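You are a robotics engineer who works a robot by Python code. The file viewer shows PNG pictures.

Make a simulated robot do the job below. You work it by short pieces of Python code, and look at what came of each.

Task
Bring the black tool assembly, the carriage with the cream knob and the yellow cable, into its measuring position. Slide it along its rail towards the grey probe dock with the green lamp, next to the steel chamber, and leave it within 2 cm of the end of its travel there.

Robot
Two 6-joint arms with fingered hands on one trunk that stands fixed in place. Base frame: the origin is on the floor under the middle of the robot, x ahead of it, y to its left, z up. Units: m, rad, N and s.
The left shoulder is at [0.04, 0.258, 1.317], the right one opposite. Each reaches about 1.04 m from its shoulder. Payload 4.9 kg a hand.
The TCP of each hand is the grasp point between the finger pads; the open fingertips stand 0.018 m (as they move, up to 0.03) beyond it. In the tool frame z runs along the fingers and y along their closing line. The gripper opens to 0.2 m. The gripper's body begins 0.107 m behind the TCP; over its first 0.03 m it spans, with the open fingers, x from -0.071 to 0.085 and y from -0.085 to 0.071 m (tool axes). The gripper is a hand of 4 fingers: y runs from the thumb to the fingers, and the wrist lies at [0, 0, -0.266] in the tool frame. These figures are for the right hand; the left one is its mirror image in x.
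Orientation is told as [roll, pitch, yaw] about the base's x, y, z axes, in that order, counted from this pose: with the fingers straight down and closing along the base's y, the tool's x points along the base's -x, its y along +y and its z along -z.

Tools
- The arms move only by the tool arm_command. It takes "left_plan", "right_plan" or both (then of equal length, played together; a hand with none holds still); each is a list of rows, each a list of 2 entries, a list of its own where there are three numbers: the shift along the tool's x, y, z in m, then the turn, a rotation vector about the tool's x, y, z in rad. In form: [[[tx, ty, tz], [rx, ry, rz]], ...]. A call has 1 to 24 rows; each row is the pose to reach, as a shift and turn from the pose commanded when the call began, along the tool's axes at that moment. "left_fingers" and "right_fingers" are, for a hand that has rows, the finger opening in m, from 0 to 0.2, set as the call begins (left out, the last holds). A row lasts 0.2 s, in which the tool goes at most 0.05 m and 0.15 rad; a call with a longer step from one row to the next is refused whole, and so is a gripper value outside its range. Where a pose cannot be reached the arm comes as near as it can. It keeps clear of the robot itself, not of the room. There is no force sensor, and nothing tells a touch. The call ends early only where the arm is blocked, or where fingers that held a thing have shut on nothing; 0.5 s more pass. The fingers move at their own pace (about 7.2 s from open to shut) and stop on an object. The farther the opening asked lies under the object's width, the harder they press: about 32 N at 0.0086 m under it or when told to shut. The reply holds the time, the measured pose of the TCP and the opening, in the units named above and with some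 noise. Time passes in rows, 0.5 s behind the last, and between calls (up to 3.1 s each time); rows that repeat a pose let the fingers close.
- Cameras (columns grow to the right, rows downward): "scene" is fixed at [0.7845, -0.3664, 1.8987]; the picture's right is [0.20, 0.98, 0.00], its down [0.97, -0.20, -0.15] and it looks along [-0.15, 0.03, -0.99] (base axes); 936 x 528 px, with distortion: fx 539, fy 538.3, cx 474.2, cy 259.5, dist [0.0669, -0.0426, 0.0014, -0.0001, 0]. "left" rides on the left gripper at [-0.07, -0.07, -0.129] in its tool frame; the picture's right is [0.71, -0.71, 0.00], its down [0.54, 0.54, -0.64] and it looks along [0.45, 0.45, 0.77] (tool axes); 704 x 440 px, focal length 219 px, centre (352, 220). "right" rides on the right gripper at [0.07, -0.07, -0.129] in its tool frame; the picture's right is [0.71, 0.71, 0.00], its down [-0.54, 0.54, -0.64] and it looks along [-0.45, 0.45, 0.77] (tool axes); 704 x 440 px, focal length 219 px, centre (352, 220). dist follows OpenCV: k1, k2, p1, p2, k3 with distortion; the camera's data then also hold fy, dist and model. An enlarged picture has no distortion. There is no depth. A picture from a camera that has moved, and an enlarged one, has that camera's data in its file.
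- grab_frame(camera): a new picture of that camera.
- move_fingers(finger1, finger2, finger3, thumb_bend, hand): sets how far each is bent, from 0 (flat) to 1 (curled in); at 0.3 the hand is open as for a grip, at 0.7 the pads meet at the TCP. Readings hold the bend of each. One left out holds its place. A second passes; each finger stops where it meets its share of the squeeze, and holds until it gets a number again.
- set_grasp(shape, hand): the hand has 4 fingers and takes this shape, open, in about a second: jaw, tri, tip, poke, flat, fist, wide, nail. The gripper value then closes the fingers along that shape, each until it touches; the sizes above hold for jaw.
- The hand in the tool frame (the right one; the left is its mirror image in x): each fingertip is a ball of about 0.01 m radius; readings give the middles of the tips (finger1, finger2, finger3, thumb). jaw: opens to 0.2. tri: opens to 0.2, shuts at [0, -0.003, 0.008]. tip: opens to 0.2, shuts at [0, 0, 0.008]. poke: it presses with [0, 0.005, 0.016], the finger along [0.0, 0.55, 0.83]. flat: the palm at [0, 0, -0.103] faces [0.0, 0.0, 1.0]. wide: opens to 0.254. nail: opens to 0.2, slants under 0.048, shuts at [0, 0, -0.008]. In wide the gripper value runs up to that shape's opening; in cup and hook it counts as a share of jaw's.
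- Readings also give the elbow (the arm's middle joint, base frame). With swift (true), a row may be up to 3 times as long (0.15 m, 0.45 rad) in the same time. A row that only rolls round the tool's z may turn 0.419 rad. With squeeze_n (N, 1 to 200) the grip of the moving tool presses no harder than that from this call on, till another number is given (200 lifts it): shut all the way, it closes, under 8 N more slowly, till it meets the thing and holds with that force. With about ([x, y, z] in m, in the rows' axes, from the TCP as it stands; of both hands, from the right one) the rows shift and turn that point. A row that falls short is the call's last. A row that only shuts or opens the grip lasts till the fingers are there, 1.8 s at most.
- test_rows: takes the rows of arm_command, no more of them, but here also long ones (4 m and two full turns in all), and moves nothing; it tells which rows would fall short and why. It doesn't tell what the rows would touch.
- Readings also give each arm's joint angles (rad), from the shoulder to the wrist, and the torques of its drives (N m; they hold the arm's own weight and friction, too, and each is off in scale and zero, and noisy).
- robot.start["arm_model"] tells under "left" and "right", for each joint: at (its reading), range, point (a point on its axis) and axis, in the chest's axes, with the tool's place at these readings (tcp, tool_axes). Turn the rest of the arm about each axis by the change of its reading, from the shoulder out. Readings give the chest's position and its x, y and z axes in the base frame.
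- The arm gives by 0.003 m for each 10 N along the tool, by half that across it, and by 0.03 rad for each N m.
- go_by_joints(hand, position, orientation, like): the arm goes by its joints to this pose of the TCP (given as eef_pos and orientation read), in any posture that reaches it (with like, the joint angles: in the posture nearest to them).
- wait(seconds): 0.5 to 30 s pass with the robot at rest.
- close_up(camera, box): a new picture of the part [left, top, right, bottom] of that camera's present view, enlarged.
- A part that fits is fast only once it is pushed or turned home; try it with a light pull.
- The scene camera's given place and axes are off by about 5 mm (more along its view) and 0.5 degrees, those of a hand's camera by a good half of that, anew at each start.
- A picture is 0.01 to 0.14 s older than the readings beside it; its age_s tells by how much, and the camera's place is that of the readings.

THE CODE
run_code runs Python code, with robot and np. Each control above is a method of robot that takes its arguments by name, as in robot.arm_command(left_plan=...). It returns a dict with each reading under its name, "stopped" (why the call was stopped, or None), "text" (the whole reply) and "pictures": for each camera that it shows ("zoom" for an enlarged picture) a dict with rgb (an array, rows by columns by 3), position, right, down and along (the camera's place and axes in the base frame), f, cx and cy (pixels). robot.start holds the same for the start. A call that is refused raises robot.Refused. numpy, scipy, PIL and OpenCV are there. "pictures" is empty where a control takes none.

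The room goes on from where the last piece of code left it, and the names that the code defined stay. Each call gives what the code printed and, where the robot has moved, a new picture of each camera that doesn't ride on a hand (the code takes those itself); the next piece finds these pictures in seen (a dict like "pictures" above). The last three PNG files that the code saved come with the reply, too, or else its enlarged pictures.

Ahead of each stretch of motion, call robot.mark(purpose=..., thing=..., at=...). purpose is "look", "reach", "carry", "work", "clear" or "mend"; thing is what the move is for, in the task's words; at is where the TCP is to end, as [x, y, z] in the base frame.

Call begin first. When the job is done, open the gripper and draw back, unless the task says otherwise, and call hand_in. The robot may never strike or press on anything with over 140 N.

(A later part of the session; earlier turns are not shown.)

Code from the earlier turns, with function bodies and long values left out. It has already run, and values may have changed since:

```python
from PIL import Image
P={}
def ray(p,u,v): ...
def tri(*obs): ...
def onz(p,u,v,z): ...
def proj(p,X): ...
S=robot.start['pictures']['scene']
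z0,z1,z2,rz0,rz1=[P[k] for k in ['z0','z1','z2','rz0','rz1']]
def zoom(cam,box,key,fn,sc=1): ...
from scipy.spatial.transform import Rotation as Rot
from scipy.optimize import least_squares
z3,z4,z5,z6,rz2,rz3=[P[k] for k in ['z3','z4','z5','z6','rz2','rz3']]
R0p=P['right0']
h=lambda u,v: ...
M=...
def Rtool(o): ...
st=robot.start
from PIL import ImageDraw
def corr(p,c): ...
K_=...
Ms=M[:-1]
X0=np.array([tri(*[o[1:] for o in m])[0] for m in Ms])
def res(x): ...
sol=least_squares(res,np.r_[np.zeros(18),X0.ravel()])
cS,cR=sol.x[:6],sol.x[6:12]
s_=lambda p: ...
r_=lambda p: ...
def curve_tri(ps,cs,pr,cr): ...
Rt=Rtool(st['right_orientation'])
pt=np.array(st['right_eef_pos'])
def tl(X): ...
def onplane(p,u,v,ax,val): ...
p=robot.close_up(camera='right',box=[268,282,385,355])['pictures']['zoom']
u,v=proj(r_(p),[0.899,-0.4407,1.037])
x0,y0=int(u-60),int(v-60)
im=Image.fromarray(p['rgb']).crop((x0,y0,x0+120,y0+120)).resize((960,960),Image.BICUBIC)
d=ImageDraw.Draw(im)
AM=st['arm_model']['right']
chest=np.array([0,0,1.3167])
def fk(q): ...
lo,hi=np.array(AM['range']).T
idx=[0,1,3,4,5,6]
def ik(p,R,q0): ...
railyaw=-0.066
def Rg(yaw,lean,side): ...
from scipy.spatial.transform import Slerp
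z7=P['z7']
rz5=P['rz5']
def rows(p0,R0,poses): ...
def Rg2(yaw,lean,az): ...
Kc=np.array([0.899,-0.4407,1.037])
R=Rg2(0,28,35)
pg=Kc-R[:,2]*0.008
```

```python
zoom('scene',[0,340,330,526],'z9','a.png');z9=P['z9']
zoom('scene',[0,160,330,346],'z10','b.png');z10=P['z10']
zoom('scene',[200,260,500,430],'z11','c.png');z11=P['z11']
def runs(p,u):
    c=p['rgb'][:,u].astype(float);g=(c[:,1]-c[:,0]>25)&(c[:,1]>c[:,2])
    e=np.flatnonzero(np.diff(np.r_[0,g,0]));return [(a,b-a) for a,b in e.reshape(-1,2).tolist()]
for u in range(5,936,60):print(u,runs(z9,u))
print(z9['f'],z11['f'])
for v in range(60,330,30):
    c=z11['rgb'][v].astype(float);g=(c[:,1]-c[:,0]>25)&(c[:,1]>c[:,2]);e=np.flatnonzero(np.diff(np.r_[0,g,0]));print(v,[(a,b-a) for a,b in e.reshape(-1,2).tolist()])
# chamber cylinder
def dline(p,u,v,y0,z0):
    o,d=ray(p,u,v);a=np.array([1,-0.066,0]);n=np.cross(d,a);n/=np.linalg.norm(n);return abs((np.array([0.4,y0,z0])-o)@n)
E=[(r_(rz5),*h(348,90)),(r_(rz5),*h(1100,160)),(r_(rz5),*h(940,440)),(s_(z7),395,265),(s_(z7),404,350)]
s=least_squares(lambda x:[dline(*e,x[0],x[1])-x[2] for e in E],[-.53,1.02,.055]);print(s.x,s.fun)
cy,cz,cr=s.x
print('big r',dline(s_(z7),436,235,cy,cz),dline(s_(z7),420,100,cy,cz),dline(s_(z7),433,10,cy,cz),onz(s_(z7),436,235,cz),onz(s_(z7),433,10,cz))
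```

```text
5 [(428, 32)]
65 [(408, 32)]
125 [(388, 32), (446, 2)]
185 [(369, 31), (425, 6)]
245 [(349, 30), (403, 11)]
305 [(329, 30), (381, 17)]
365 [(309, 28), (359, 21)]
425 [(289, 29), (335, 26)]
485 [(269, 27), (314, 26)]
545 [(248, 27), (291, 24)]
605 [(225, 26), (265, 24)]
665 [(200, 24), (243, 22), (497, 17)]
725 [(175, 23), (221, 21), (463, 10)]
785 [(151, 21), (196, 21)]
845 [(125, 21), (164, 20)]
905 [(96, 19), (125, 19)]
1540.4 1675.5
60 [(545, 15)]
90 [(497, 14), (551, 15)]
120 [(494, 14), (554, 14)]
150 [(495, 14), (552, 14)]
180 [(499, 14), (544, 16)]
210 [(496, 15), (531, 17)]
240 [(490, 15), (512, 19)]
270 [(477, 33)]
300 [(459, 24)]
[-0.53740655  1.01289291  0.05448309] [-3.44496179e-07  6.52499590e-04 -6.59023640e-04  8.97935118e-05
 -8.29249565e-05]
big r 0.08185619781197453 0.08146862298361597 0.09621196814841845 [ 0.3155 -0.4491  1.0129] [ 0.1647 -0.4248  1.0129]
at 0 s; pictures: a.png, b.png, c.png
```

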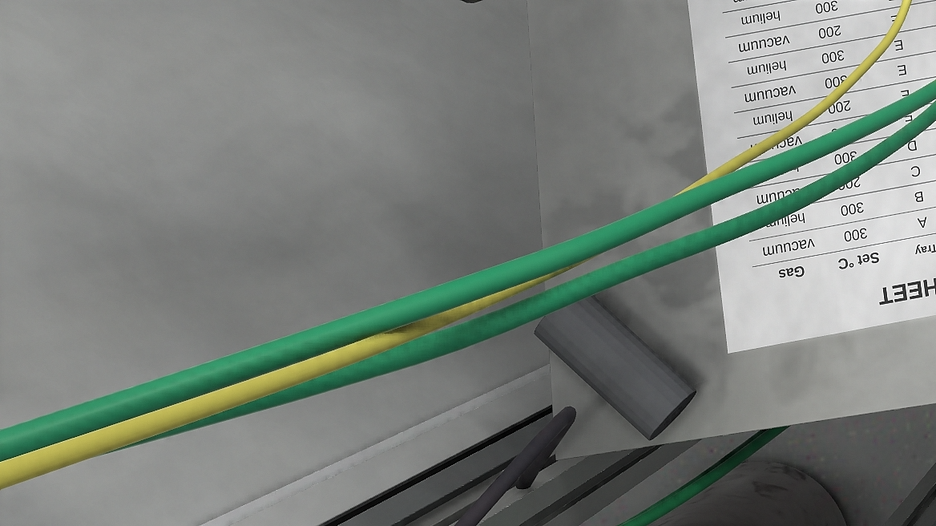

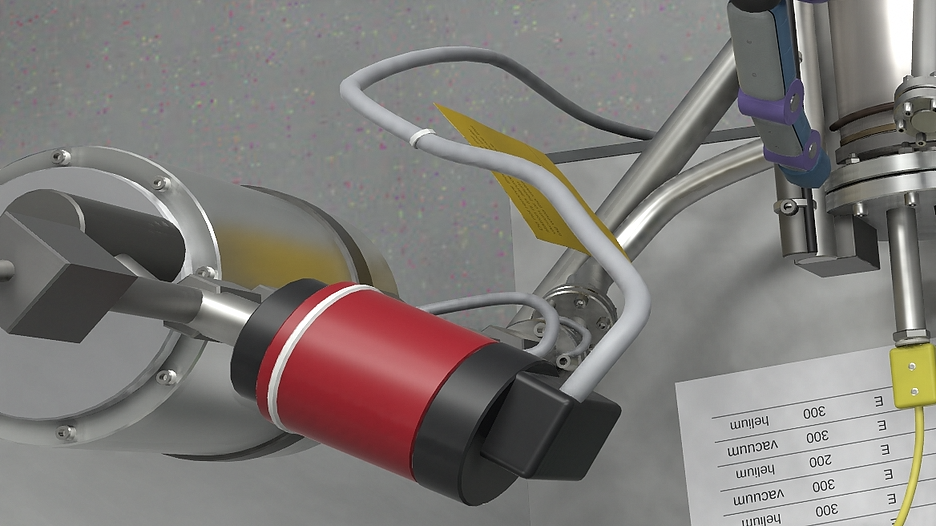

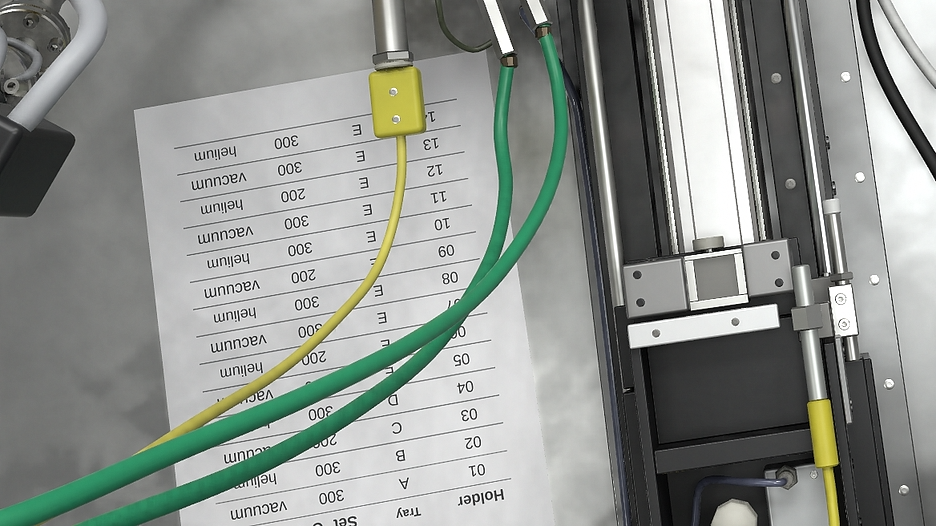

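```python
print('tag',tri((s_(z10),433,103),(r_(R0p),*h(-3,370))),tri((s_(z10),531,237),(r_(R0p),*h(248,262))),tri((s_(z10),546,156),(r_(R0p),*h(248,262))))
def atdepth(p,u,v,D):
    o,d=ray(p,u,v);return o+d*D/(d@p['along'])
hoseA=[[0.6436,-0.4933,1.0123],[0.6792,-0.4893,1.0294],[0.717,-0.4948,1.0637],[0.7497,-0.5087,1.1089]]+[list(atdepth(s_(z9),u,v,0.0075*1540/w)) for u,v,w in((905,105,16.8),(785,161,19.6),(665,212,22.3),(485,282,25.8),(245,364,28.6),(5,444,30.4))]
print(np.round(hoseA,3))
for D in(.45,.5,.55,.6):print('gauge',atdepth(s_(z10),620,405,D).round(3),atdepth(s_(z10),645,300,D).round(3),atdepth(s_(z10),530,170,D).round(3),atdepth(s_(z10),420,138,D).round(3))
def poly(pts,r,n=8):
    pts=np.array(pts,float);return [np.r_[a+(b-a)*t,r] for a,b in zip(pts[:-1],pts[1:]) for t in np.linspace(0,1,n)]
ax=lambda x:[x,cy-0.066*(x-.4),cz]
OB={'hose':poly(hoseA,.004),'chamber':poly([ax(.31),ax(.54)],.057,20)+poly([ax(.16),ax(.31)],.083,12)+poly([ax(.1),ax(.165)],.097)+[np.r_[x,cy-.012+.066*np.cos(a),cz+.066*np.sin(a),.006] for x in(.565,.585) for a in np.linspace(0,6.28,36)],
'port':poly([[.44,-.53,1.07],[.53,-.524,1.108]],.024),
'dock':[np.r_[x,y,1.062,.008] for x in np.arange(.46,.515,.01) for y in np.arange(-.42,-.33,.01)]+poly([[.5,-.412,1.062],[.535,-.413,1.062]],.008),
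'gauge':poly([atdepth(s_(z10),*a) for a in((345,90,.66),(420,138,.62),(530,170,.58),(640,300,.54),(590,400,.52))],.008)+poly([atdepth(s_(z10),*a) for a in((530,430,.54),(300,350,.58))],.035)}
OB={k:np.array(v) for k,v in OB.items()}
def body(q,r=.03):
    p,R,pts=fk(q);T=lambda v:p+R@np.array(v)
    B={'upper':poly([pts[1],pts[3]],.06),'fore':poly([pts[3],pts[4],pts[5]],.05),'wrist':[np.r_[pts[5],.08]],
    'palm':[np.r_[T([.052*np.cos(a),.052*np.sin(a),-.13]),.022] for a in np.linspace(0,6.28,13)]+poly([T([0,0,-.15]),pts[5]],.05),
    'cam':[np.r_[T([.075,-.075,-.135]),.02]],
    'fing':sum([poly([T([.058*c,.058*s,-.109]),T([(.042+.45*r)*c,(.042+.45*r)*s,-.048]),T([r*c,r*s,.008])],.012) for c,s in((1,0),(0,1),(-1,0),(0,-1))],[])}
    return {k:np.array(v) for k,v in B.items()}
def clear(q,r=.03):
    out={}
    for a,A in body(q,r).items():
        for b,Bo in OB.items():
            out[a+'-'+b]=float((np.linalg.norm(A[:,None,:3]-Bo[None,:,:3],axis=2)-A[:,None,3]-Bo[None,:,3]).min())
    return [(k,round(v,3)) for k,v in sorted(out.items(),key=lambda kv:kv[1])[:3]]
qs=np.array(AM['at'])
for yaw,q0 in((90,[1.25,.15,0,.5,.3,-1.6,-2.2]),(90,[1.25,.15,0,.5,2.5,1.6,0])):
    R=Rg2(yaw,28,35);pg=Kc-R[:,2]*0.09
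    q1,e=ik(pg,R,q0);print(pg,q1.round(2),e)
    for t in np.linspace(0,1,16):
        q=qs+(q1-qs)*t;p,Rr,pts=fk(q);d=(pg-pt)/np.linalg.norm(pg-pt)
        print(round(t,2),p.round(2),'dev',np.linalg.norm(np.cross(p-pt,d)).round(2),'wr',pts[5].round(2),'el',pts[3].round(2),clear(q))
```

```text
tag (array([ 0.5061, -0.7389,  1.1834]), [0.0009, 0.0009]) (array([ 0.537 , -0.7745,  1.0398]), [0.0042, 0.0042]) (array([ 0.5077, -0.738 ,  1.0851]), [0.0026, 0.0026])
[[ 0.644 -0.493  1.012]
 [ 0.679 -0.489  1.029]
 [ 0.717 -0.495  1.064]
 [ 0.75  -0.509  1.109]
 [ 0.784 -0.554  1.193]
 [ 0.795 -0.576  1.289]
 [ 0.802 -0.594  1.36 ]
 [ 0.808 -0.618  1.429]
 [ 0.814 -0.659  1.471]
 [ 0.819 -0.703  1.493]]
gauge [ 0.709 -0.559  1.444] [ 0.68  -0.546  1.449] [ 0.636 -0.571  1.454] [ 0.621 -0.601  1.455]
gauge [ 0.7   -0.581  1.394] [ 0.669 -0.566  1.399] [ 0.62  -0.594  1.405] [ 0.603 -0.627  1.407]
gauge [ 0.692 -0.602  1.344] [ 0.658 -0.586  1.349] [ 0.604 -0.617  1.356] [ 0.585 -0.654  1.358]
gauge [ 0.684 -0.624  1.293] [ 0.646 -0.606  1.3  ] [ 0.588 -0.64   1.307] [ 0.567 -0.68   1.309]
[ 0.86438883 -0.416465    1.11646528] [ 1.17  0.13  0.    0.86  0.46 -1.95 -2.05] 6.070990650105285e-14
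0.0 [ 0.46 -0.53  1.17] dev 0.0 wr [ 0.46 -0.53  1.43] el [ 0.07 -0.6   1.46] [('fing-port', 0.028), ('fing-chamber', 0.077), ('palm-gauge', 0.089)]
0.07 [ 0.53 -0.51  1.19] dev 0.03 wr [ 0.46 -0.57  1.44] el [ 0.06 -0.62  1.42] [('fing-port', 0.032), ('palm-gauge', 0.052), ('fing-gauge', 0.074)]
0.13 [ 0.6  -0.51  1.23] dev 0.08 wr [ 0.46 -0.6   1.44] el [ 0.06 -0.63  1.38] [('palm-gauge', 0.02), ('fing-gauge', 0.039), ('cam-gauge', 0.079)]
0.2 [ 0.66 -0.52  1.3 ] dev 0.16 wr [ 0.46 -0.63  1.43] el [ 0.07 -0.63  1.34] [('fing-gauge', -0.008), ('palm-gauge', 0.001), ('cam-gauge', 0.015)]
0.27 [ 0.7  -0.55  1.36] dev 0.23 wr [ 0.46 -0.66  1.42] el [ 0.08 -0.63  1.3 ] [('fing-gauge', -0.017), ('palm-gauge', -0.009), ('cam-gauge', -0.006)]
0.33 [ 0.72 -0.59  1.42] dev 0.31 wr [ 0.47 -0.67  1.4 ] el [ 0.1  -0.62  1.26] [('fing-gauge', -0.023), ('cam-gauge', -0.02), ('palm-gauge', 0.001)]
0.4 [ 0.74 -0.66  1.46] dev 0.38 wr [ 0.48 -0.69  1.38] el [ 0.12 -0.61  1.22] [('fing-gauge', -0.006), ('palm-gauge', -0.003), ('cam-gauge', -0.001)]
0.47 [ 0.74 -0.72  1.47] dev 0.42 wr [ 0.51 -0.69  1.35] el [ 0.15 -0.59  1.19] [('palm-gauge', -0.016), ('wrist-gauge', -0.004), ('fing-gauge', 0.005)]
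0.53 [ 0.75 -0.78  1.45] dev 0.44 wr [ 0.53 -0.68  1.33] el [ 0.19 -0.57  1.17] [('wrist-gauge', -0.038), ('palm-gauge', -0.023), ('fore-gauge', -0.008)]
0.6 [ 0.76 -0.82  1.4 ] dev 0.44 wr [ 0.57 -0.66  1.32] el [ 0.22 -0.54  1.15] [('wrist-gauge', -0.074), ('palm-gauge', -0.056), ('fore-gauge', -0.044)]
0.67 [ 0.78 -0.82  1.33] dev 0.42 wr [ 0.6  -0.63  1.3 ] el [ 0.26 -0.51  1.15] [('palm-gauge', -0.068), ('wrist-gauge', -0.065), ('fore-gauge', -0.035)]
0.73 [ 0.81 -0.79  1.26] dev 0.37 wr [ 0.64 -0.59  1.3 ] el [ 0.29 -0.48  1.14] [('wrist-gauge', -0.038), ('palm-gauge', -0.029), ('fore-gauge', -0.008)]
0.8 [ 0.84 -0.73  1.2 ] dev 0.3 wr [ 0.68 -0.54  1.3 ] el [ 0.32 -0.44  1.15] [('wrist-gauge', -0.014), ('palm-gauge', 0.005), ('palm-hose', 0.011)]
0.87 [ 0.86 -0.64  1.15] dev 0.21 wr [ 0.71 -0.49  1.31] el [ 0.35 -0.4   1.16] [('palm-hose', -0.036), ('fing-hose', 0.015), ('wrist-gauge', 0.033)]
0.93 [ 0.87 -0.53  1.12] dev 0.11 wr [ 0.74 -0.42  1.33] el [ 0.38 -0.35  1.18] [('cam-hose', -0.001), ('fing-hose', 0.002), ('palm-hose', 0.017)]
1.0 [ 0.86 -0.42  1.12] dev 0.0 wr [ 0.76 -0.34  1.35] el [ 0.39 -0.31  1.2 ] [('cam-hose', 0.072), ('fing-hose', 0.079), ('upper-dock', 0.091)]
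[ 0.86438883 -0.416465    1.11646528] [ 1.17  0.13  0.    0.86  2.33  1.95 -0.18] 8.262954372646255e-14
0.0 [ 0.46 -0.53  1.17] dev 0.0 wr [ 0.46 -0.53  1.43] el [ 0.07 -0.6   1.46] [('fing-port', 0.028), ('fing-chamber', 0.077), ('palm-gauge', 0.089)]
0.07 [ 0.47 -0.47  1.19] dev 0.07 wr [ 0.46 -0.57  1.44] el [ 0.06 -0.62  1.42] [('fing-port', 0.06), ('palm-gauge', 0.097), ('wrist-gauge', 0.098)]
0.13 [ 0.48 -0.41  1.25] dev 0.14 wr [ 0.46 -0.6   1.44] el [ 0.06 -0.63  1.38] [('wrist-gauge', 0.091), ('palm-gauge', 0.103), ('fore-gauge', 0.121)]
0.2 [ 0.48 -0.39  1.33] dev 0.22 wr [ 0.46 -0.63  1.43] el [ 0.07 -0.63  1.34] [('wrist-gauge', 0.083), ('palm-gauge', 0.106), ('fore-gauge', 0.113)]
0.27 [ 0.47 -0.39  1.42] dev 0.29 wr [ 0.46 -0.66  1.42] el [ 0.08 -0.63  1.3 ] [('wrist-gauge', 0.071), ('fore-gauge', 0.101), ('palm-gauge', 0.101)]
0.33 [ 0.46 -0.43  1.51] dev 0.35 wr [ 0.47 -0.67  1.4 ] el [ 0.1  -0.62  1.26] [('wrist-gauge', 0.052), ('fore-gauge', 0.082), ('palm-gauge', 0.082)]
0.4 [ 0.44 -0.51  1.57] dev 0.4 wr [ 0.48 -0.69  1.38] el [ 0.12 -0.61  1.22] [('wrist-gauge', 0.026), ('fore-gauge', 0.056), ('palm-gauge', 0.056)]
0.47 [ 0.42 -0.6   1.59] dev 0.42 wr [ 0.51 -0.69  1.35] el [ 0.15 -0.59  1.19] [('wrist-gauge', -0.004), ('fore-gauge', 0.026), ('palm-gauge', 0.026)]
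0.53 [ 0.42 -0.69  1.57] dev 0.42 wr [ 0.53 -0.68  1.33] el [ 0.19 -0.57  1.17] [('wrist-gauge', -0.038), ('fore-gauge', -0.008), ('palm-gauge', -0.008)]
0.6 [ 0.43 -0.78  1.52] dev 0.41 wr [ 0.57 -0.66  1.32] el [ 0.22 -0.54  1.15] [('wrist-gauge', -0.074), ('fore-gauge', -0.044), ('palm-gauge', -0.044)]
0.67 [ 0.48 -0.83  1.43] dev 0.39 wr [ 0.6  -0.63  1.3 ] el [ 0.26 -0.51  1.15] [('wrist-gauge', -0.065), ('palm-gauge', -0.048), ('fore-gauge', -0.035)]
0.73 [ 0.55 -0.84  1.33] dev 0.36 wr [ 0.64 -0.59  1.3 ] el [ 0.29 -0.48  1.14] [('palm-gauge', -0.045), ('wrist-gauge', -0.038), ('fing-gauge', -0.016)]
0.8 [ 0.64 -0.8   1.24] dev 0.32 wr [ 0.68 -0.55  1.3 ] el [ 0.32 -0.44  1.15] [('palm-gauge', -0.044), ('fing-gauge', -0.033), ('wrist-gauge', -0.014)]
0.87 [ 0.73 -0.71  1.17] dev 0.25 wr [ 0.71 -0.49  1.31] el [ 0.35 -0.4   1.16] [('cam-gauge', -0.032), ('palm-hose', 0.008), ('palm-gauge', 0.015)]
0.93 [ 0.81 -0.58  1.13] dev 0.14 wr [ 0.74 -0.42  1.33] el [ 0.38 -0.35  1.18] [('fing-hose', -0.007), ('palm-hose', 0.004), ('cam-hose', 0.018)]
1.0 [ 0.86 -0.42  1.12] dev 0.0 wr [ 0.76 -0.34  1.35] el [ 0.39 -0.31  1.2 ] [('cam-hose', 0.072), ('fing-hose', 0.079), ('upper-dock', 0.091)]
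at 0 s; pictures: none, as the robot has not moved
```

```python
OB['gauge']=np.array(list(OB['gauge'])+poly([atdepth(s_(z10),*a) for a in((345,90,.76),(420,138,.72),(530,170,.67),(640,300,.62),(590,400,.6))],.008)+poly([atdepth(s_(z10),*a) for a in((530,430,.63),(300,350,.66))],.04))
OB['fitt']=np.array(poly([[.3,-.515,1.1],[.3,-.515,1.15]],.015,3)+poly([[.27,-.56,1.1],[.27,-.56,1.17]],.03,3)+poly([[.2,-.53,1.13],[0,-.52,1.13]],.05,5))
lp=np.array(st['left_eef_pos']);lR=Rtool(st['left_orientation'])
OB['left']=np.array(poly([[.04,.258,1.317],[.377,.111,1.385],[.735,-.043,1.475]],.06)+poly([[.735,-.043,1.475],[.735,-.043,1.33]],.085,4)+[np.r_[lp+lR@t,.015] for t in st['left_fingertips']]+[np.r_[.769,-.135,1.34,.025]])
OB['trunk']=np.array(poly([[0,0,1.0],[0,0,1.7]],.17))
ALL=np.vstack(list(OB.values()))
from scipy.spatial.distance import cdist
def mincl(q,r=.04):
    B=body(q,r);A=np.vstack([B['upper'][3:]]+[v for k,v in B.items() if k!='upper'])
    return (cdist(A[:,:3],ALL[:,:3])-A[:,None,3]-ALL[None,:,3]).min()
# the pull: clearances for several grips
Ke=Kc+np.array([-0.25,0.0165,0])
for yaw in(0,90,-90):
  for (l0,a0,l1,a1) in((28,35,28,35),(28,35,12,35),(28,35,18,60),(27,30,16,60),(30,42,20,55)):
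    Ra,Rb=Rg2(yaw,l0,a0),Rg2(yaw+(a1-a0),l1,a1);sl=Slerp([0,1],Rot.from_matrix([Ra,Rb]));q=np.array([1.25,.15,0,.5,.3,-1.6,-.6-np.radians(yaw)]);worst={}
    for t in np.linspace(0,1,11):
        R=sl(t).as_matrix();q,e=ik(Kc+(Ke-Kc)*t-R[:,2]*.008,R,q)
        for a,A in body(q,.022).items():
            for b in('hose','chamber','port','dock','fitt'):
                worst[a+'-'+b]=min(worst.get(a+'-'+b,9),(cdist(A[:,:3],OB[b][:,:3])-A[:,None,3]-OB[b][None,:,3]).min())
    print(yaw,(l0,a0,l1,a1),q.round(2),'tilt',Rb[2,:2].round(2),[(k,round(float(v),3)) for k,v in sorted(worst.items(),key=lambda kv:kv[1])[:4]])
```

```text
0 (28, 35, 28, 35) [ 0.5   0.32  0.    1.86  1.07 -2.54 -0.01] tilt [-0.47  0.  ] [('fore-dock', 0.006), ('upper-chamber', 0.006), ('fore-chamber', 0.016), ('fing-hose', 0.024)]
0 (28, 35, 12, 35) [ 0.64  0.38  0.    1.64  1.56 -2.86  0.29] tilt [-0.21  0.  ] [('upper-chamber', -0.002), ('fore-chamber', 0.008), ('fore-dock', 0.02), ('fing-hose', 0.021)]
0 (28, 35, 18, 60) [ 0.65  0.25  0.    1.64  1.24 -2.86  0.17] tilt [-0.28 -0.13] [('fore-dock', 0.013), ('fing-hose', 0.025), ('upper-chamber', 0.039), ('fing-chamber', 0.044)]
0 (27, 30, 16, 60) [ 0.65  0.27  0.    1.62  1.29 -2.86  0.1 ] tilt [-0.24 -0.14] [('fore-dock', 0.014), ('fing-hose', 0.022), ('upper-chamber', 0.033), ('fore-chamber', 0.043)]
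0 (30, 42, 20, 55) [ 0.62  0.25  0.    1.69  1.24 -2.86  0.3 ] tilt [-0.33 -0.08] [('fore-dock', 0.01), ('fing-hose', 0.029), ('upper-chamber', 0.037), ('fing-chamber', 0.043)]
90 (28, 35, 28, 35) [ 0.5   0.32  0.    1.86  1.07 -2.54 -1.58] tilt [-0.   -0.47] [('fore-dock', 0.006), ('upper-chamber', 0.006), ('fore-chamber', 0.016), ('fing-hose', 0.024)]
90 (28, 35, 12, 35) [ 0.64  0.38  0.    1.64  1.56 -2.86 -1.28] tilt [-0.   -0.21] [('upper-chamber', -0.002), ('fore-chamber', 0.008), ('fore-dock', 0.02), ('fing-hose', 0.021)]
90 (28, 35, 18, 60) [ 0.65  0.25  0.    1.64  1.24 -2.86 -1.4 ] tilt [ 0.13 -0.28] [('fore-dock', 0.013), ('fing-hose', 0.025), ('cam-hose', 0.032), ('upper-chamber', 0.039)]
90 (27, 30, 16, 60) [ 0.65  0.27  0.    1.62  1.29 -2.86 -1.47] tilt [ 0.14 -0.24] [('fore-dock', 0.014), ('fing-hose', 0.022), ('cam-hose', 0.029), ('upper-chamber', 0.033)]
90 (30, 42, 20, 55) [ 0.62  0.25  0.    1.69  1.24 -2.86 -1.27] tilt [ 0.08 -0.33] [('fore-dock', 0.01), ('fing-hose', 0.029), ('cam-hose', 0.036), ('upper-chamber', 0.037)]
-90 (28, 35, 28, 35) [ 0.5   0.32  0.    1.86  1.07 -2.54  1.56] tilt [-0.    0.47] [('fore-dock', 0.006), ('upper-chamber', 0.006), ('fore-chamber', 0.016), ('fing-hose', 0.024)]
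-90 (28, 35, 12, 35) [ 0.64  0.38  0.    1.64  1.56 -2.86  1.86] tilt [-0.    0.21] [('upper-chamber', -0.002), ('fore-chamber', 0.008), ('fore-dock', 0.02), ('fing-hose', 0.021)]
-90 (28, 35, 18, 60) [ 0.65  0.25  0.    1.64  1.24 -2.86  1.74] tilt [-0.13  0.28] [('fore-dock', 0.013), ('fing-hose', 0.025), ('upper-chamber', 0.039), ('fing-chamber', 0.044)]
-90 (27, 30, 16, 60) [ 0.65  0.27  0.    1.62  1.29 -2.86  1.67] tilt [-0.14  0.24] [('fore-dock', 0.014), ('fing-hose', 0.022), ('upper-chamber', 0.032), ('fore-chamber', 0.042)]
-90 (30, 42, 20, 55) [ 0.62  0.25  0.    1.69  1.24 -2.86  1.87] tilt [-0.08  0.33] [('fore-dock', 0.01), ('fing-hose', 0.029), ('upper-chamber', 0.037), ('fing-chamber', 0.043)]
at 0 s; pictures: none, as the robot has not moved
```

```python
zoom('right',[375,140,493,225],'rz6','a.png',2);rz6=P['rz6']
zoom('scene',[345,135,501,223],'z12','b.png');z12=P['z12'];z8=P['z8']
AL=st['arm_model']['left'];a0=np.array(AL['point'][4])+chest;a1=np.array(AL['axis'][4])
for u,v in((652,100),(783,100),(657,200),(797,180),(605,5),(793,8),(627,65),(641,262),(845,270)):
    o,d=ray(s_(z8),u,v);n=np.cross(d,a1);n/=np.linalg.norm(n);t=np.linalg.lstsq(np.c_[d,-a1],a0-o,rcond=None)[0];print((u,v),round((a0-o)@n,4),'along',round(-t[1],3))
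w=np.array(AL['point'][5])+chest
for u,v in((912,405),(845,457),(770,505),(605,425)):
    o,d=ray(s_(z8),u,v);print('wrist',np.linalg.norm(np.cross(w-o,d)).round(3))
```

```text
(652, 100) 0.0261 along 0.091
(783, 100) -0.0263 along 0.115
(657, 200) 0.028 along 0.159
(797, 180) -0.0262 along 0.167
(605, 5) 0.0438 along 0.011
(793, 8) -0.0364 along 0.057
(627, 65) 0.0357 along 0.062
(641, 262) 0.0368 along 0.196
(845, 270) -0.0367 along 0.223
wrist 0.053
wrist 0.044
wrist 0.052
wrist 0.057
at 0 s; pictures: a.png, b.png
```

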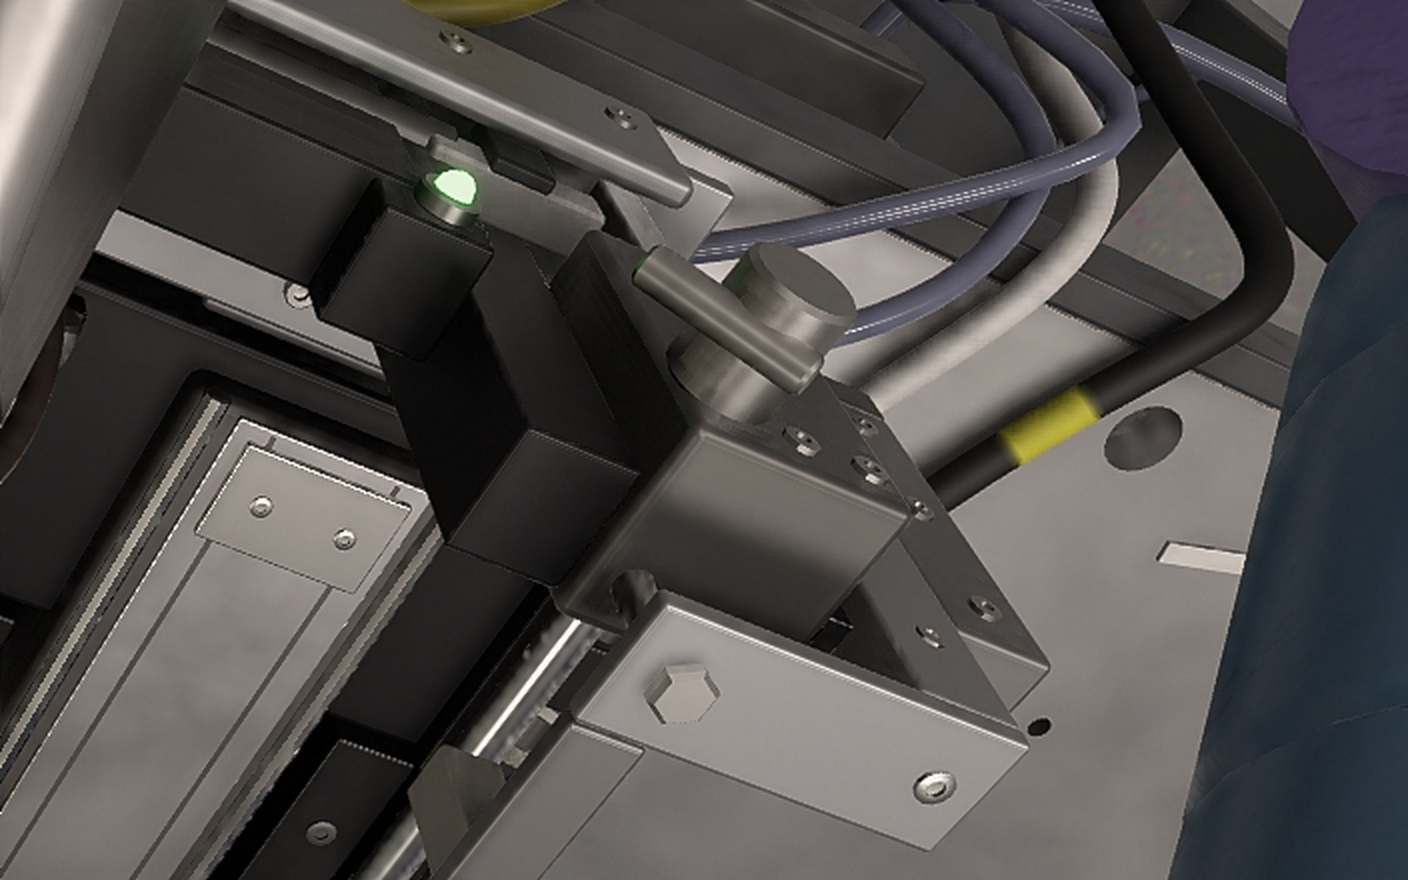

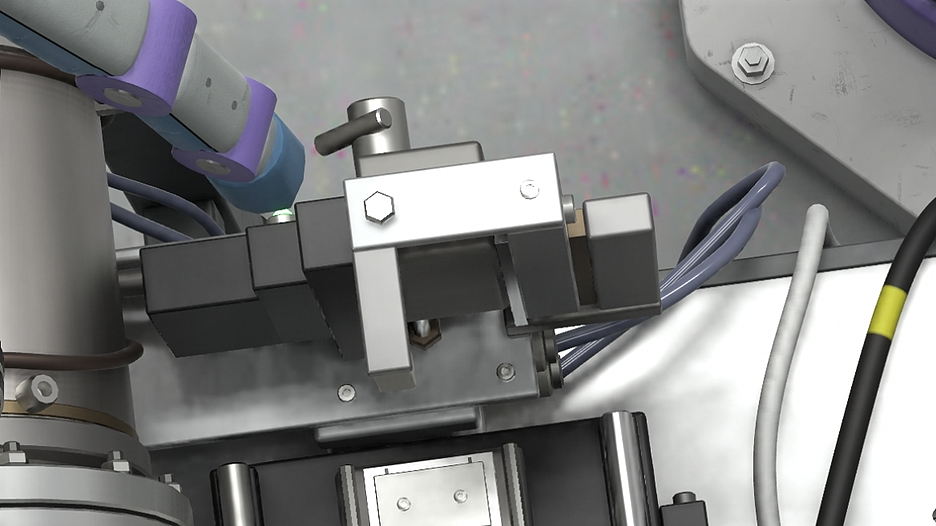

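```python
for n,a,b in(('plate R',(555,153),(1027,742)),('plate L',(345,180),(662,600)),('blk',(650,193),(1048,666)),('handle',(383,118),(808,372)),('body',(482,142),(912,518))):print(n,tri((s_(z12),*a),(r_(rz6),*h(*b))))
OB['dock']=np.array([np.r_[x,y,1.063,.006] for x in np.linspace(.488,.506,4) for y in np.linspace(-.415,-.363,8)]+poly([[.5,-.412,1.062],[.535,-.413,1.062]],.008)+poly([[.455,-.408,1.035],[.48,-.39,1.045]],.015)+poly([[.495,-.34,1.04],[.51,-.34,1.04]],.012))
ALL=np.vstack(list(OB.values()))
def body(q,r=.03):
    p,R,pts=fk(q);T=lambda v:p+R@np.array(v)
    B={'upper':poly([pts[1],pts[3]],.055),'fore':poly([pts[3],pts[4]],.046)+poly([pts[4],pts[5]],.038,12),'wrist':[np.r_[pts[5],.065]],
    'palm':[np.r_[T([.052*np.cos(a),.052*np.sin(a),-.13]),.022] for a in np.linspace(0,6.28,13)]+poly([T([0,0,-.15]),pts[5]],.05),
    'cam':[np.r_[T([.075,-.075,-.135]),.02]],
    'fing':sum([poly([T([.058*c,.058*s,-.109]),T([(.042+.45*r)*c,(.042+.45*r)*s,-.048]),T([r*c,r*s,.008])],.012) for c,s in((1,0),(0,1),(-1,0),(0,-1))],[])}
    return {k:np.array(v) for k,v in B.items()}
for yaw in(0,90):
  for (l0,a0,l1,a1) in((28,35,28,35),(28,40,28,40),(29,42,29,42),(31,47,31,47),(34,52,34,52),(28,40,23,55),(29,42,24,60)):
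    Ra=Rg2(yaw,l0,a0);zb=Rg2(0,l1,a1)[:,2];c=np.cross(Ra[:,2],zb);Rb=Rot.from_rotvec(c).as_matrix()@Ra
    sl=Slerp([0,1],Rot.from_matrix([Ra,Rb]));q=np.array([1.25,.15,0,.5,.3,-1.6,-.6-np.radians(yaw)]);worst={}
    for t in np.linspace(0,1,11):
        R=sl(t).as_matrix();q,e=ik(Kc+(Ke-Kc)*t-R[:,2]*.008,R,q)
        if t==0:j4=(round(q[3],2),round(e,4))
        for a,A in body(q,.022).items():
            for b in('hose','chamber','port','dock','fitt'):
                worst[a+'-'+b]=min(worst.get(a+'-'+b,9),(cdist(A[:,:3],OB[b][:,:3])-A[:,None,3]-OB[b][None,:,3]).min())
    print(yaw,(l0,a0,l1,a1),j4,q.round(2),'tilt',Rb[2,:2].round(2),[(k,round(float(v),3)) for k,v in sorted(worst.items(),key=lambda kv:kv[1])[:5]])
```

```text
plate R (array([ 0.4893, -0.3594,  1.0657]), [0.0002, 0.0002])
plate L (array([ 0.4858, -0.4159,  1.0661]), [0.0004, 0.0004])
blk (array([ 0.4941, -0.3356,  1.0317]), [0.0004, 0.0004])
handle (array([ 0.4618, -0.4035,  1.043 ]), [0.0002, 0.0002])
body (array([ 0.4747, -0.3784,  1.044 ]), [0.0003, 0.0003])
0 (28, 35, 28, 35) (np.float64(0.51), np.float64(0.0)) [ 0.5   0.32  0.    1.86  1.07 -2.54 -0.01] tilt [-0.47  0.  ] [('upper-chamber', 0.011), ('fore-chamber', 0.02), ('fing-hose', 0.024), ('fore-dock', 0.027), ('fing-chamber', 0.038)]
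0 (28, 40, 28, 40) (np.float64(0.41), np.float64(0.0)) [ 0.52  0.28  0.    1.84  1.03 -2.59  0.07] tilt [-0.47  0.  ] [('upper-chamber', 0.027), ('fing-hose', 0.027), ('fore-dock', 0.028), ('fore-chamber', 0.036), ('cam-dock', 0.039)]
0 (29, 42, 29, 42) (np.float64(0.43), np.float64(0.0)) [ 0.51  0.26  0.    1.85  0.97 -2.57  0.08] tilt [-0.48  0.  ] [('fore-dock', 0.028), ('fing-hose', 0.029), ('upper-chamber', 0.033), ('cam-dock', 0.037), ('fing-chamber', 0.041)]
0 (31, 47, 31, 47) (np.float64(0.41), np.float64(0.0)) [ 0.51  0.21  0.    1.84  0.84 -2.55  0.1 ] tilt [-0.52  0.  ] [('fore-dock', 0.031), ('fing-hose', 0.032), ('cam-dock', 0.032), ('fing-chamber', 0.043), ('fing-dock', 0.045)]
0 (34, 52, 34, 52) (np.float64(0.39), np.float64(0.0)) [ 0.5   0.15  0.    1.84  0.66 -2.5   0.09] tilt [-0.56  0.  ] [('cam-dock', 0.025), ('fing-hose', 0.033), ('fore-dock', 0.037), ('fing-dock', 0.04), ('fing-chamber', 0.045)]
0 (28, 40, 23, 55) (np.float64(0.41), np.float64(0.0)) [ 0.61  0.23  0.    1.72  1.17 -2.86  0.27] tilt [-0.38 -0.09] [('fing-hose', 0.029), ('fore-dock', 0.031), ('fing-chamber', 0.045), ('upper-chamber', 0.05), ('cam-dock', 0.056)]
0 (29, 42, 24, 60) (np.float64(0.43), np.float64(0.0)) [ 0.62  0.2   0.    1.7   1.09 -2.86  0.27] tilt [-0.39 -0.11] [('fing-hose', 0.031), ('fore-dock', 0.033), ('fing-chamber', 0.046), ('cam-dock', 0.055), ('fing-dock', 0.059)]
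90 (28, 35, 28, 35) (np.float64(0.51), np.float64(0.0)) [ 0.5   0.32  0.    1.86  1.07 -2.54 -1.58] tilt [-0.   -0.47] [('upper-chamber', 0.011), ('fore-chamber', 0.02), ('fing-hose', 0.024), ('fore-dock', 0.027), ('cam-hose', 0.03)]
90 (28, 40, 28, 40) (np.float64(0.41), np.float64(0.0)) [ 0.52  0.28  0.    1.84  1.03 -2.59 -1.5 ] tilt [-0.   -0.47] [('upper-chamber', 0.027), ('fing-hose', 0.027), ('fore-dock', 0.028), ('cam-hose', 0.033), ('fore-chamber', 0.036)]
90 (29, 42, 29, 42) (np.float64(0.43), np.float64(0.0)) [ 0.51  0.26  0.    1.85  0.97 -2.57 -1.49] tilt [-0.   -0.48] [('fore-dock', 0.028), ('fing-hose', 0.029), ('upper-chamber', 0.033), ('cam-hose', 0.036), ('fing-chamber', 0.041)]
90 (31, 47, 31, 47) (np.float64(0.41), np.float64(0.0)) [ 0.51  0.21  0.    1.84  0.84 -2.55 -1.47] tilt [-0.   -0.52] [('fore-dock', 0.031), ('fing-hose', 0.032), ('fing-chamber', 0.043), ('cam-hose', 0.044), ('fing-dock', 0.045)]
90 (34, 52, 34, 52) (np.float64(0.39), np.float64(0.0)) [ 0.5   0.15  0.    1.84  0.66 -2.5  -1.48] tilt [-0.   -0.56] [('fing-hose', 0.033), ('fore-dock', 0.037), ('fing-dock', 0.04), ('fing-chamber', 0.045), ('cam-hose', 0.054)]
90 (28, 40, 23, 55) (np.float64(0.41), np.float64(0.0)) [ 0.61  0.23  0.    1.72  1.17 -2.86 -1.31] tilt [ 0.09 -0.38] [('fing-hose', 0.029), ('fore-dock', 0.031), ('cam-hose', 0.035), ('fing-chamber', 0.045), ('upper-chamber', 0.05)]
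90 (29, 42, 24, 60) (np.float64(0.43), np.float64(0.0)) [ 0.62  0.2   0.    1.7   1.09 -2.86 -1.3 ] tilt [ 0.11 -0.39] [('fing-hose', 0.031), ('fore-dock', 0.033), ('cam-hose', 0.039), ('fing-chamber', 0.046), ('fing-dock', 0.059)]
at 0 s; pictures: none, as the robot has not moved
```

```python
import time
from scipy.optimize import minimize
RG=Rg2(0,29,42);PG=Kc-RG[:,2]*.008
PRE=PG+np.array([-0.008,0.007,0.05])
qpre,e=ik(PRE,RG,[1.25,.15,0,.5,.3,-1.6,-.6]);print(PG,PRE,qpre.round(3),e)
AX=[np.array(a,float)/max(np.linalg.norm(a),1e-9) for a in AM['axis']];PT=np.array(AM['point']);SK=[np.array([[0,-a[2],a[1]],[a[2],0,-a[0]],[-a[1],a[0],0]]) for a in AX];SK2=[k@k for k in SK];TA=np.array(AM['tool_axes']).T;TC=np.array(AM['tcp']);I3=np.eye(3)
def fk(q):
    R=I3;t=chest;pts=np.zeros((7,3))
    for i in range(7):
        pts[i]=R@PT[i]+t
        if i==2: continue
        a=q[i]-qs[i];Ri=I3+np.sin(a)*SK[i]+(1-np.cos(a))*SK2[i];t=R@(PT[i]-Ri@PT[i])+t;R=R@Ri
    return R@TC+t,R@TA,pts
def handpts(r):return np.array([[.052*np.cos(a),.052*np.sin(a),-.13,.022] for a in np.linspace(0,6.28,9)]+[[0,0,-.18,.05],[0,0,-.266,.065],[.075,-.075,-.135,.02]]+sum([[[(.042+.45*r)*c,(.042+.45*r)*s,-.048,.014],[r*c,r*s,.01,.012]] for c,s in((1,0),(0,1),(-1,0),(0,-1))],[]))
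HP=np.vstack([handpts(.11),handpts(.03)[-8:]]);HPc=handpts(.035)
tt=np.linspace(0,1,6)[:,None]
def ev(q,H):
    p,R,pts=fk(q)
    A=np.vstack([np.c_[p+H[:,:3]@R.T,H[:,3]],np.c_[pts[1]+(pts[3]-pts[1])*tt[2:],[.055]*4],np.c_[pts[4]+(pts[5]-pts[4])*tt,[.045]*6]])
    return p,R,(cdist(A[:,:3],ALL[:,:3])-A[:,None,3]-ALL[None,:,3]).min()
def full(x):
    q=np.zeros(7);q[idx]=x;return q
def paths(x,n=14):
    qv,qc=full(x[:6]),full(x[6:]);T=np.linspace(0,1,n)[:,None]
    return qs+(qv-qs)*T,(1-T)**2*qv+2*T*(1-T)*qc+T**2*qpre
def cost(x,show=False):
    Q1,Q2=paths(x);E1=[ev(q,HP) for q in Q1];E2=[ev(q,HPc) for q in Q2]
    p1=np.array([e[0] for e in E1]);p2=np.array([e[0] for e in E2]);c1=np.array([e[2] for e in E1]);c2=np.array([e[2] for e in E2])
    L=np.linalg.norm(np.diff(np.r_[p1,p2],axis=0),axis=1).sum()
    dev=np.linalg.norm(p1-(p1[0]+(p1[-1]-p1[0])*np.linspace(0,1,len(p1))[:,None]),axis=1).max()
    need=np.minimum(.055,.025+np.arange(len(c1))*.012)
    pen=(np.maximum(0,need-c1)**2).sum()+(np.maximum(0,.06-c2)**2).sum()+max(0,dev-.16)**2+(np.maximum(0,PRE[2]+.4*np.minimum(.15,np.linalg.norm(p2[:,:2]-PRE[:2],axis=1))-p2[:,2])**2).sum()
    J=np.linalg.norm(np.diff(np.r_[Q1,Q2],axis=0),axis=1).sum()
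    if show:
        print('L',L,'J',J,'dev',dev,'pen',pen)
        for q,e in list(zip(Q1,E1))+list(zip(Q2,E2)):print(q.round(2),e[0].round(2),e[1][:,2].round(2),'wr',fk(q)[2][5].round(2),'el',fk(q)[2][3].round(2),round(e[2],3))
    return L+.1*J+1000*pen
bnds=[(-.5,2),(.2,1.15),(.8,2.4),(-2.6,2.6),(-2.5,-.45),(-2.8,2.8)]*2
best=[];t0=time.time()
for x0 in([.6,1.1,2.2,-.5,-.5,.5,.8,.2,1.8,0,-1.5,0],[.7,.9,2.2,-1.7,-.6,1.2,.9,.2,1.6,-.5,-1.5,0],[.6,1.0,2.2,.5,-.8,-.5,.9,.2,1.7,.5,-1.5,-.5]):
    s=minimize(cost,x0,bounds=bnds,method='L-BFGS-B',options={'maxfun':1500});best.append((s.fun,s.x));print(s.fun,s.x.round(2),time.time()-t0)
xb=min(best,key=lambda b:b[0])[1];cost(xb,True)
```

```text
[ 0.89611773 -0.43810479  1.04399696] [ 0.88811773 -0.43110479  1.09399696] [ 1.281  0.12   0.     0.582  0.281 -1.743 -0.432] 1.2017017368710448e-13
3.948308269393168 [ 1.88  0.54  1.16  0.94 -0.6  -0.01  1.53  0.29  2.05  1.49 -0.88  0.52] 2.958543062210083
3.4363896896589603 [ 1.95  0.53  1.02  0.89 -0.45  1.64  1.18  0.66  1.69  1.2  -0.99  0.45] 9.110602140426636
4.05386158102851 [ 1.1   1.15  2.18  1.12 -0.45 -0.66  1.71  1.07  2.15  2.6  -1.91 -0.37] 13.616520881652832
L 2.2698482802484423 J 7.281013735349028 dev 0.17438253323025868 pen 0.0004384400358756153
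[-0.    1.98  0.    1.85 -1.72  1.76  1.73] [ 0.46 -0.53  1.17] [ 0.  0. -1.] wr [ 0.46 -0.53  1.43] el [ 0.07 -0.6   1.46] 0.026
[ 0.15  1.87  0.    1.79 -1.52  1.59  1.72] [ 0.52 -0.5   1.23] [ 0.27  0.25 -0.93] wr [ 0.45 -0.56  1.47] el [ 0.06 -0.62  1.43] 0.063
[ 0.3   1.76  0.    1.72 -1.32  1.42  1.71] [ 0.57 -0.47  1.31] [ 0.51  0.47 -0.72] wr [ 0.43 -0.6   1.5 ] el [ 0.05 -0.62  1.39] 0.039
[ 0.45  1.64  0.    1.66 -1.12  1.25  1.71] [ 0.6  -0.46  1.42] [ 0.67  0.62 -0.4 ] wr [ 0.42 -0.63  1.53] el [ 0.06 -0.63  1.36] 0.07
[ 0.6   1.53  0.    1.59 -0.92  1.08  1.7 ] [ 0.6  -0.47  1.54] [ 0.74  0.68 -0.03] wr [ 0.4  -0.65  1.55] el [ 0.08 -0.63  1.32] 0.09
[ 0.75  1.42  0.    1.53 -0.72  0.91  1.69] [ 0.58 -0.51  1.65] [0.7  0.64 0.33] wr [ 0.4  -0.68  1.56] el [ 0.1  -0.63  1.3 ] 0.07
[ 0.9   1.31  0.    1.47 -0.52  0.74  1.69] [ 0.55 -0.55  1.75] [0.58 0.51 0.63] wr [ 0.39 -0.69  1.58] el [ 0.14 -0.62  1.28] 0.057
[ 1.05  1.2   0.    1.4  -0.31  0.57  1.68] [ 0.51 -0.61  1.82] [0.44 0.32 0.84] wr [ 0.4 -0.7  1.6] el [ 0.17 -0.61  1.28] 0.051
[ 1.2   1.09  0.    1.34 -0.11  0.4   1.67] [ 0.49 -0.67  1.87] [0.32 0.1  0.94] wr [ 0.4  -0.7   1.62] el [ 0.21 -0.59  1.28] 0.046
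[1.35 0.98 0.   1.28 0.09 0.23 1.67] [ 0.48 -0.72  1.9 ] [ 0.25 -0.1   0.96] wr [ 0.41 -0.69  1.65] el [ 0.25 -0.57  1.3 ] 0.05
[1.5  0.87 0.   1.21 0.29 0.06 1.66] [ 0.49 -0.74  1.93] [ 0.25 -0.24  0.94] wr [ 0.42 -0.67  1.68] el [ 0.28 -0.54  1.33] 0.079
[ 1.65  0.76  0.    1.15  0.49 -0.11  1.65] [ 0.5  -0.73  1.97] [ 0.31 -0.3   0.9 ] wr [ 0.42 -0.65  1.73] el [ 0.31 -0.51  1.37] 0.125
[ 1.8   0.64  0.    1.08  0.69 -0.28  1.65] [ 0.52 -0.68  2.02] [ 0.39 -0.26  0.88] wr [ 0.41 -0.61  1.78] el [ 0.32 -0.48  1.42] 0.157
[ 1.95  0.53  0.    1.02  0.89 -0.45  1.64] [ 0.52 -0.6   2.07] [ 0.46 -0.13  0.88] wr [ 0.4  -0.57  1.84] el [ 0.33 -0.45  1.47] 0.144
[ 1.95  0.53  0.    1.02  0.89 -0.45  1.64] [ 0.52 -0.6   2.07] [ 0.46 -0.13  0.88] wr [ 0.4  -0.57  1.84] el [ 0.33 -0.45  1.47] 0.144
[ 1.84  0.55  0.    1.11  0.93 -0.53  1.46] [ 0.56 -0.58  2.03] [ 0.54 -0.08  0.84] wr [ 0.42 -0.56  1.81] el [ 0.34 -0.45  1.43] 0.149
[ 1.73  0.55  0.    1.18  0.96 -0.62  1.28] [ 0.61 -0.56  1.98] [ 0.63 -0.03  0.77] wr [ 0.44 -0.55  1.78] el [ 0.35 -0.45  1.4 ] 0.152
[ 1.64  0.55  0.    1.23  0.97 -0.71  1.11] [ 0.66 -0.54  1.93] [0.73 0.   0.69] wr [ 0.47 -0.54  1.74] el [ 0.35 -0.45  1.37] 0.152
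[ 1.56  0.55  0.    1.26  0.96 -0.8   0.93] [ 0.71 -0.53  1.87] [0.81 0.02 0.58] wr [ 0.49 -0.53  1.71] el [ 0.36 -0.45  1.35] 0.139
[ 1.49  0.53  0.    1.27  0.95 -0.9   0.77] [ 0.76 -0.51  1.8 ] [0.89 0.03 0.45] wr [ 0.52 -0.52  1.68] el [ 0.36 -0.45  1.32] 0.126
[ 1.42  0.51  0.    1.26  0.91 -1.    0.6 ] [ 0.81 -0.51  1.73] [0.95 0.02 0.3 ] wr [ 0.55 -0.51  1.65] el [ 0.37 -0.44  1.3 ] 0.112
[ 1.37  0.47  0.    1.22  0.87 -1.1   0.45] [ 0.85 -0.5   1.65] [0.99 0.   0.13] wr [ 0.59 -0.5   1.61] el [ 0.37 -0.43  1.28] 0.104
[ 1.33  0.43  0.    1.17  0.8  -1.2   0.29] [ 0.89 -0.5   1.56] [ 1.   -0.03 -0.05] wr [ 0.62 -0.49  1.57] el [ 0.38 -0.42  1.27] 0.102
[ 1.3   0.39  0.    1.09  0.73 -1.3   0.14] [ 0.92 -0.5   1.46] [ 0.97 -0.06 -0.25] wr [ 0.66 -0.48  1.53] el [ 0.38 -0.4   1.26] 0.075
[ 1.28  0.33  0.    1.    0.64 -1.41 -0.01] [ 0.93 -0.49  1.36] [ 0.89 -0.11 -0.45] wr [ 0.7  -0.46  1.48] el [ 0.39 -0.38  1.25] 0.059
[ 1.27  0.27  0.    0.88  0.53 -1.52 -0.15] [ 0.94 -0.47  1.27] [ 0.75 -0.16 -0.64] wr [ 0.73 -0.43  1.43] el [ 0.39 -0.36  1.24] 0.061
[ 1.27  0.2   0.    0.74  0.41 -1.63 -0.29] [ 0.92 -0.46  1.17] [ 0.57 -0.23 -0.79] wr [ 0.77 -0.39  1.38] el [ 0.4  -0.33  1.24] 0.079
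[ 1.28  0.12  0.    0.58  0.28 -1.74 -0.43] [ 0.89 -0.43  1.09] [ 0.36 -0.32 -0.87] wr [ 0.79 -0.34  1.33] el [ 0.4  -0.3   1.24] 0.079
at 0 s; pictures: none, as the robot has not moved
```

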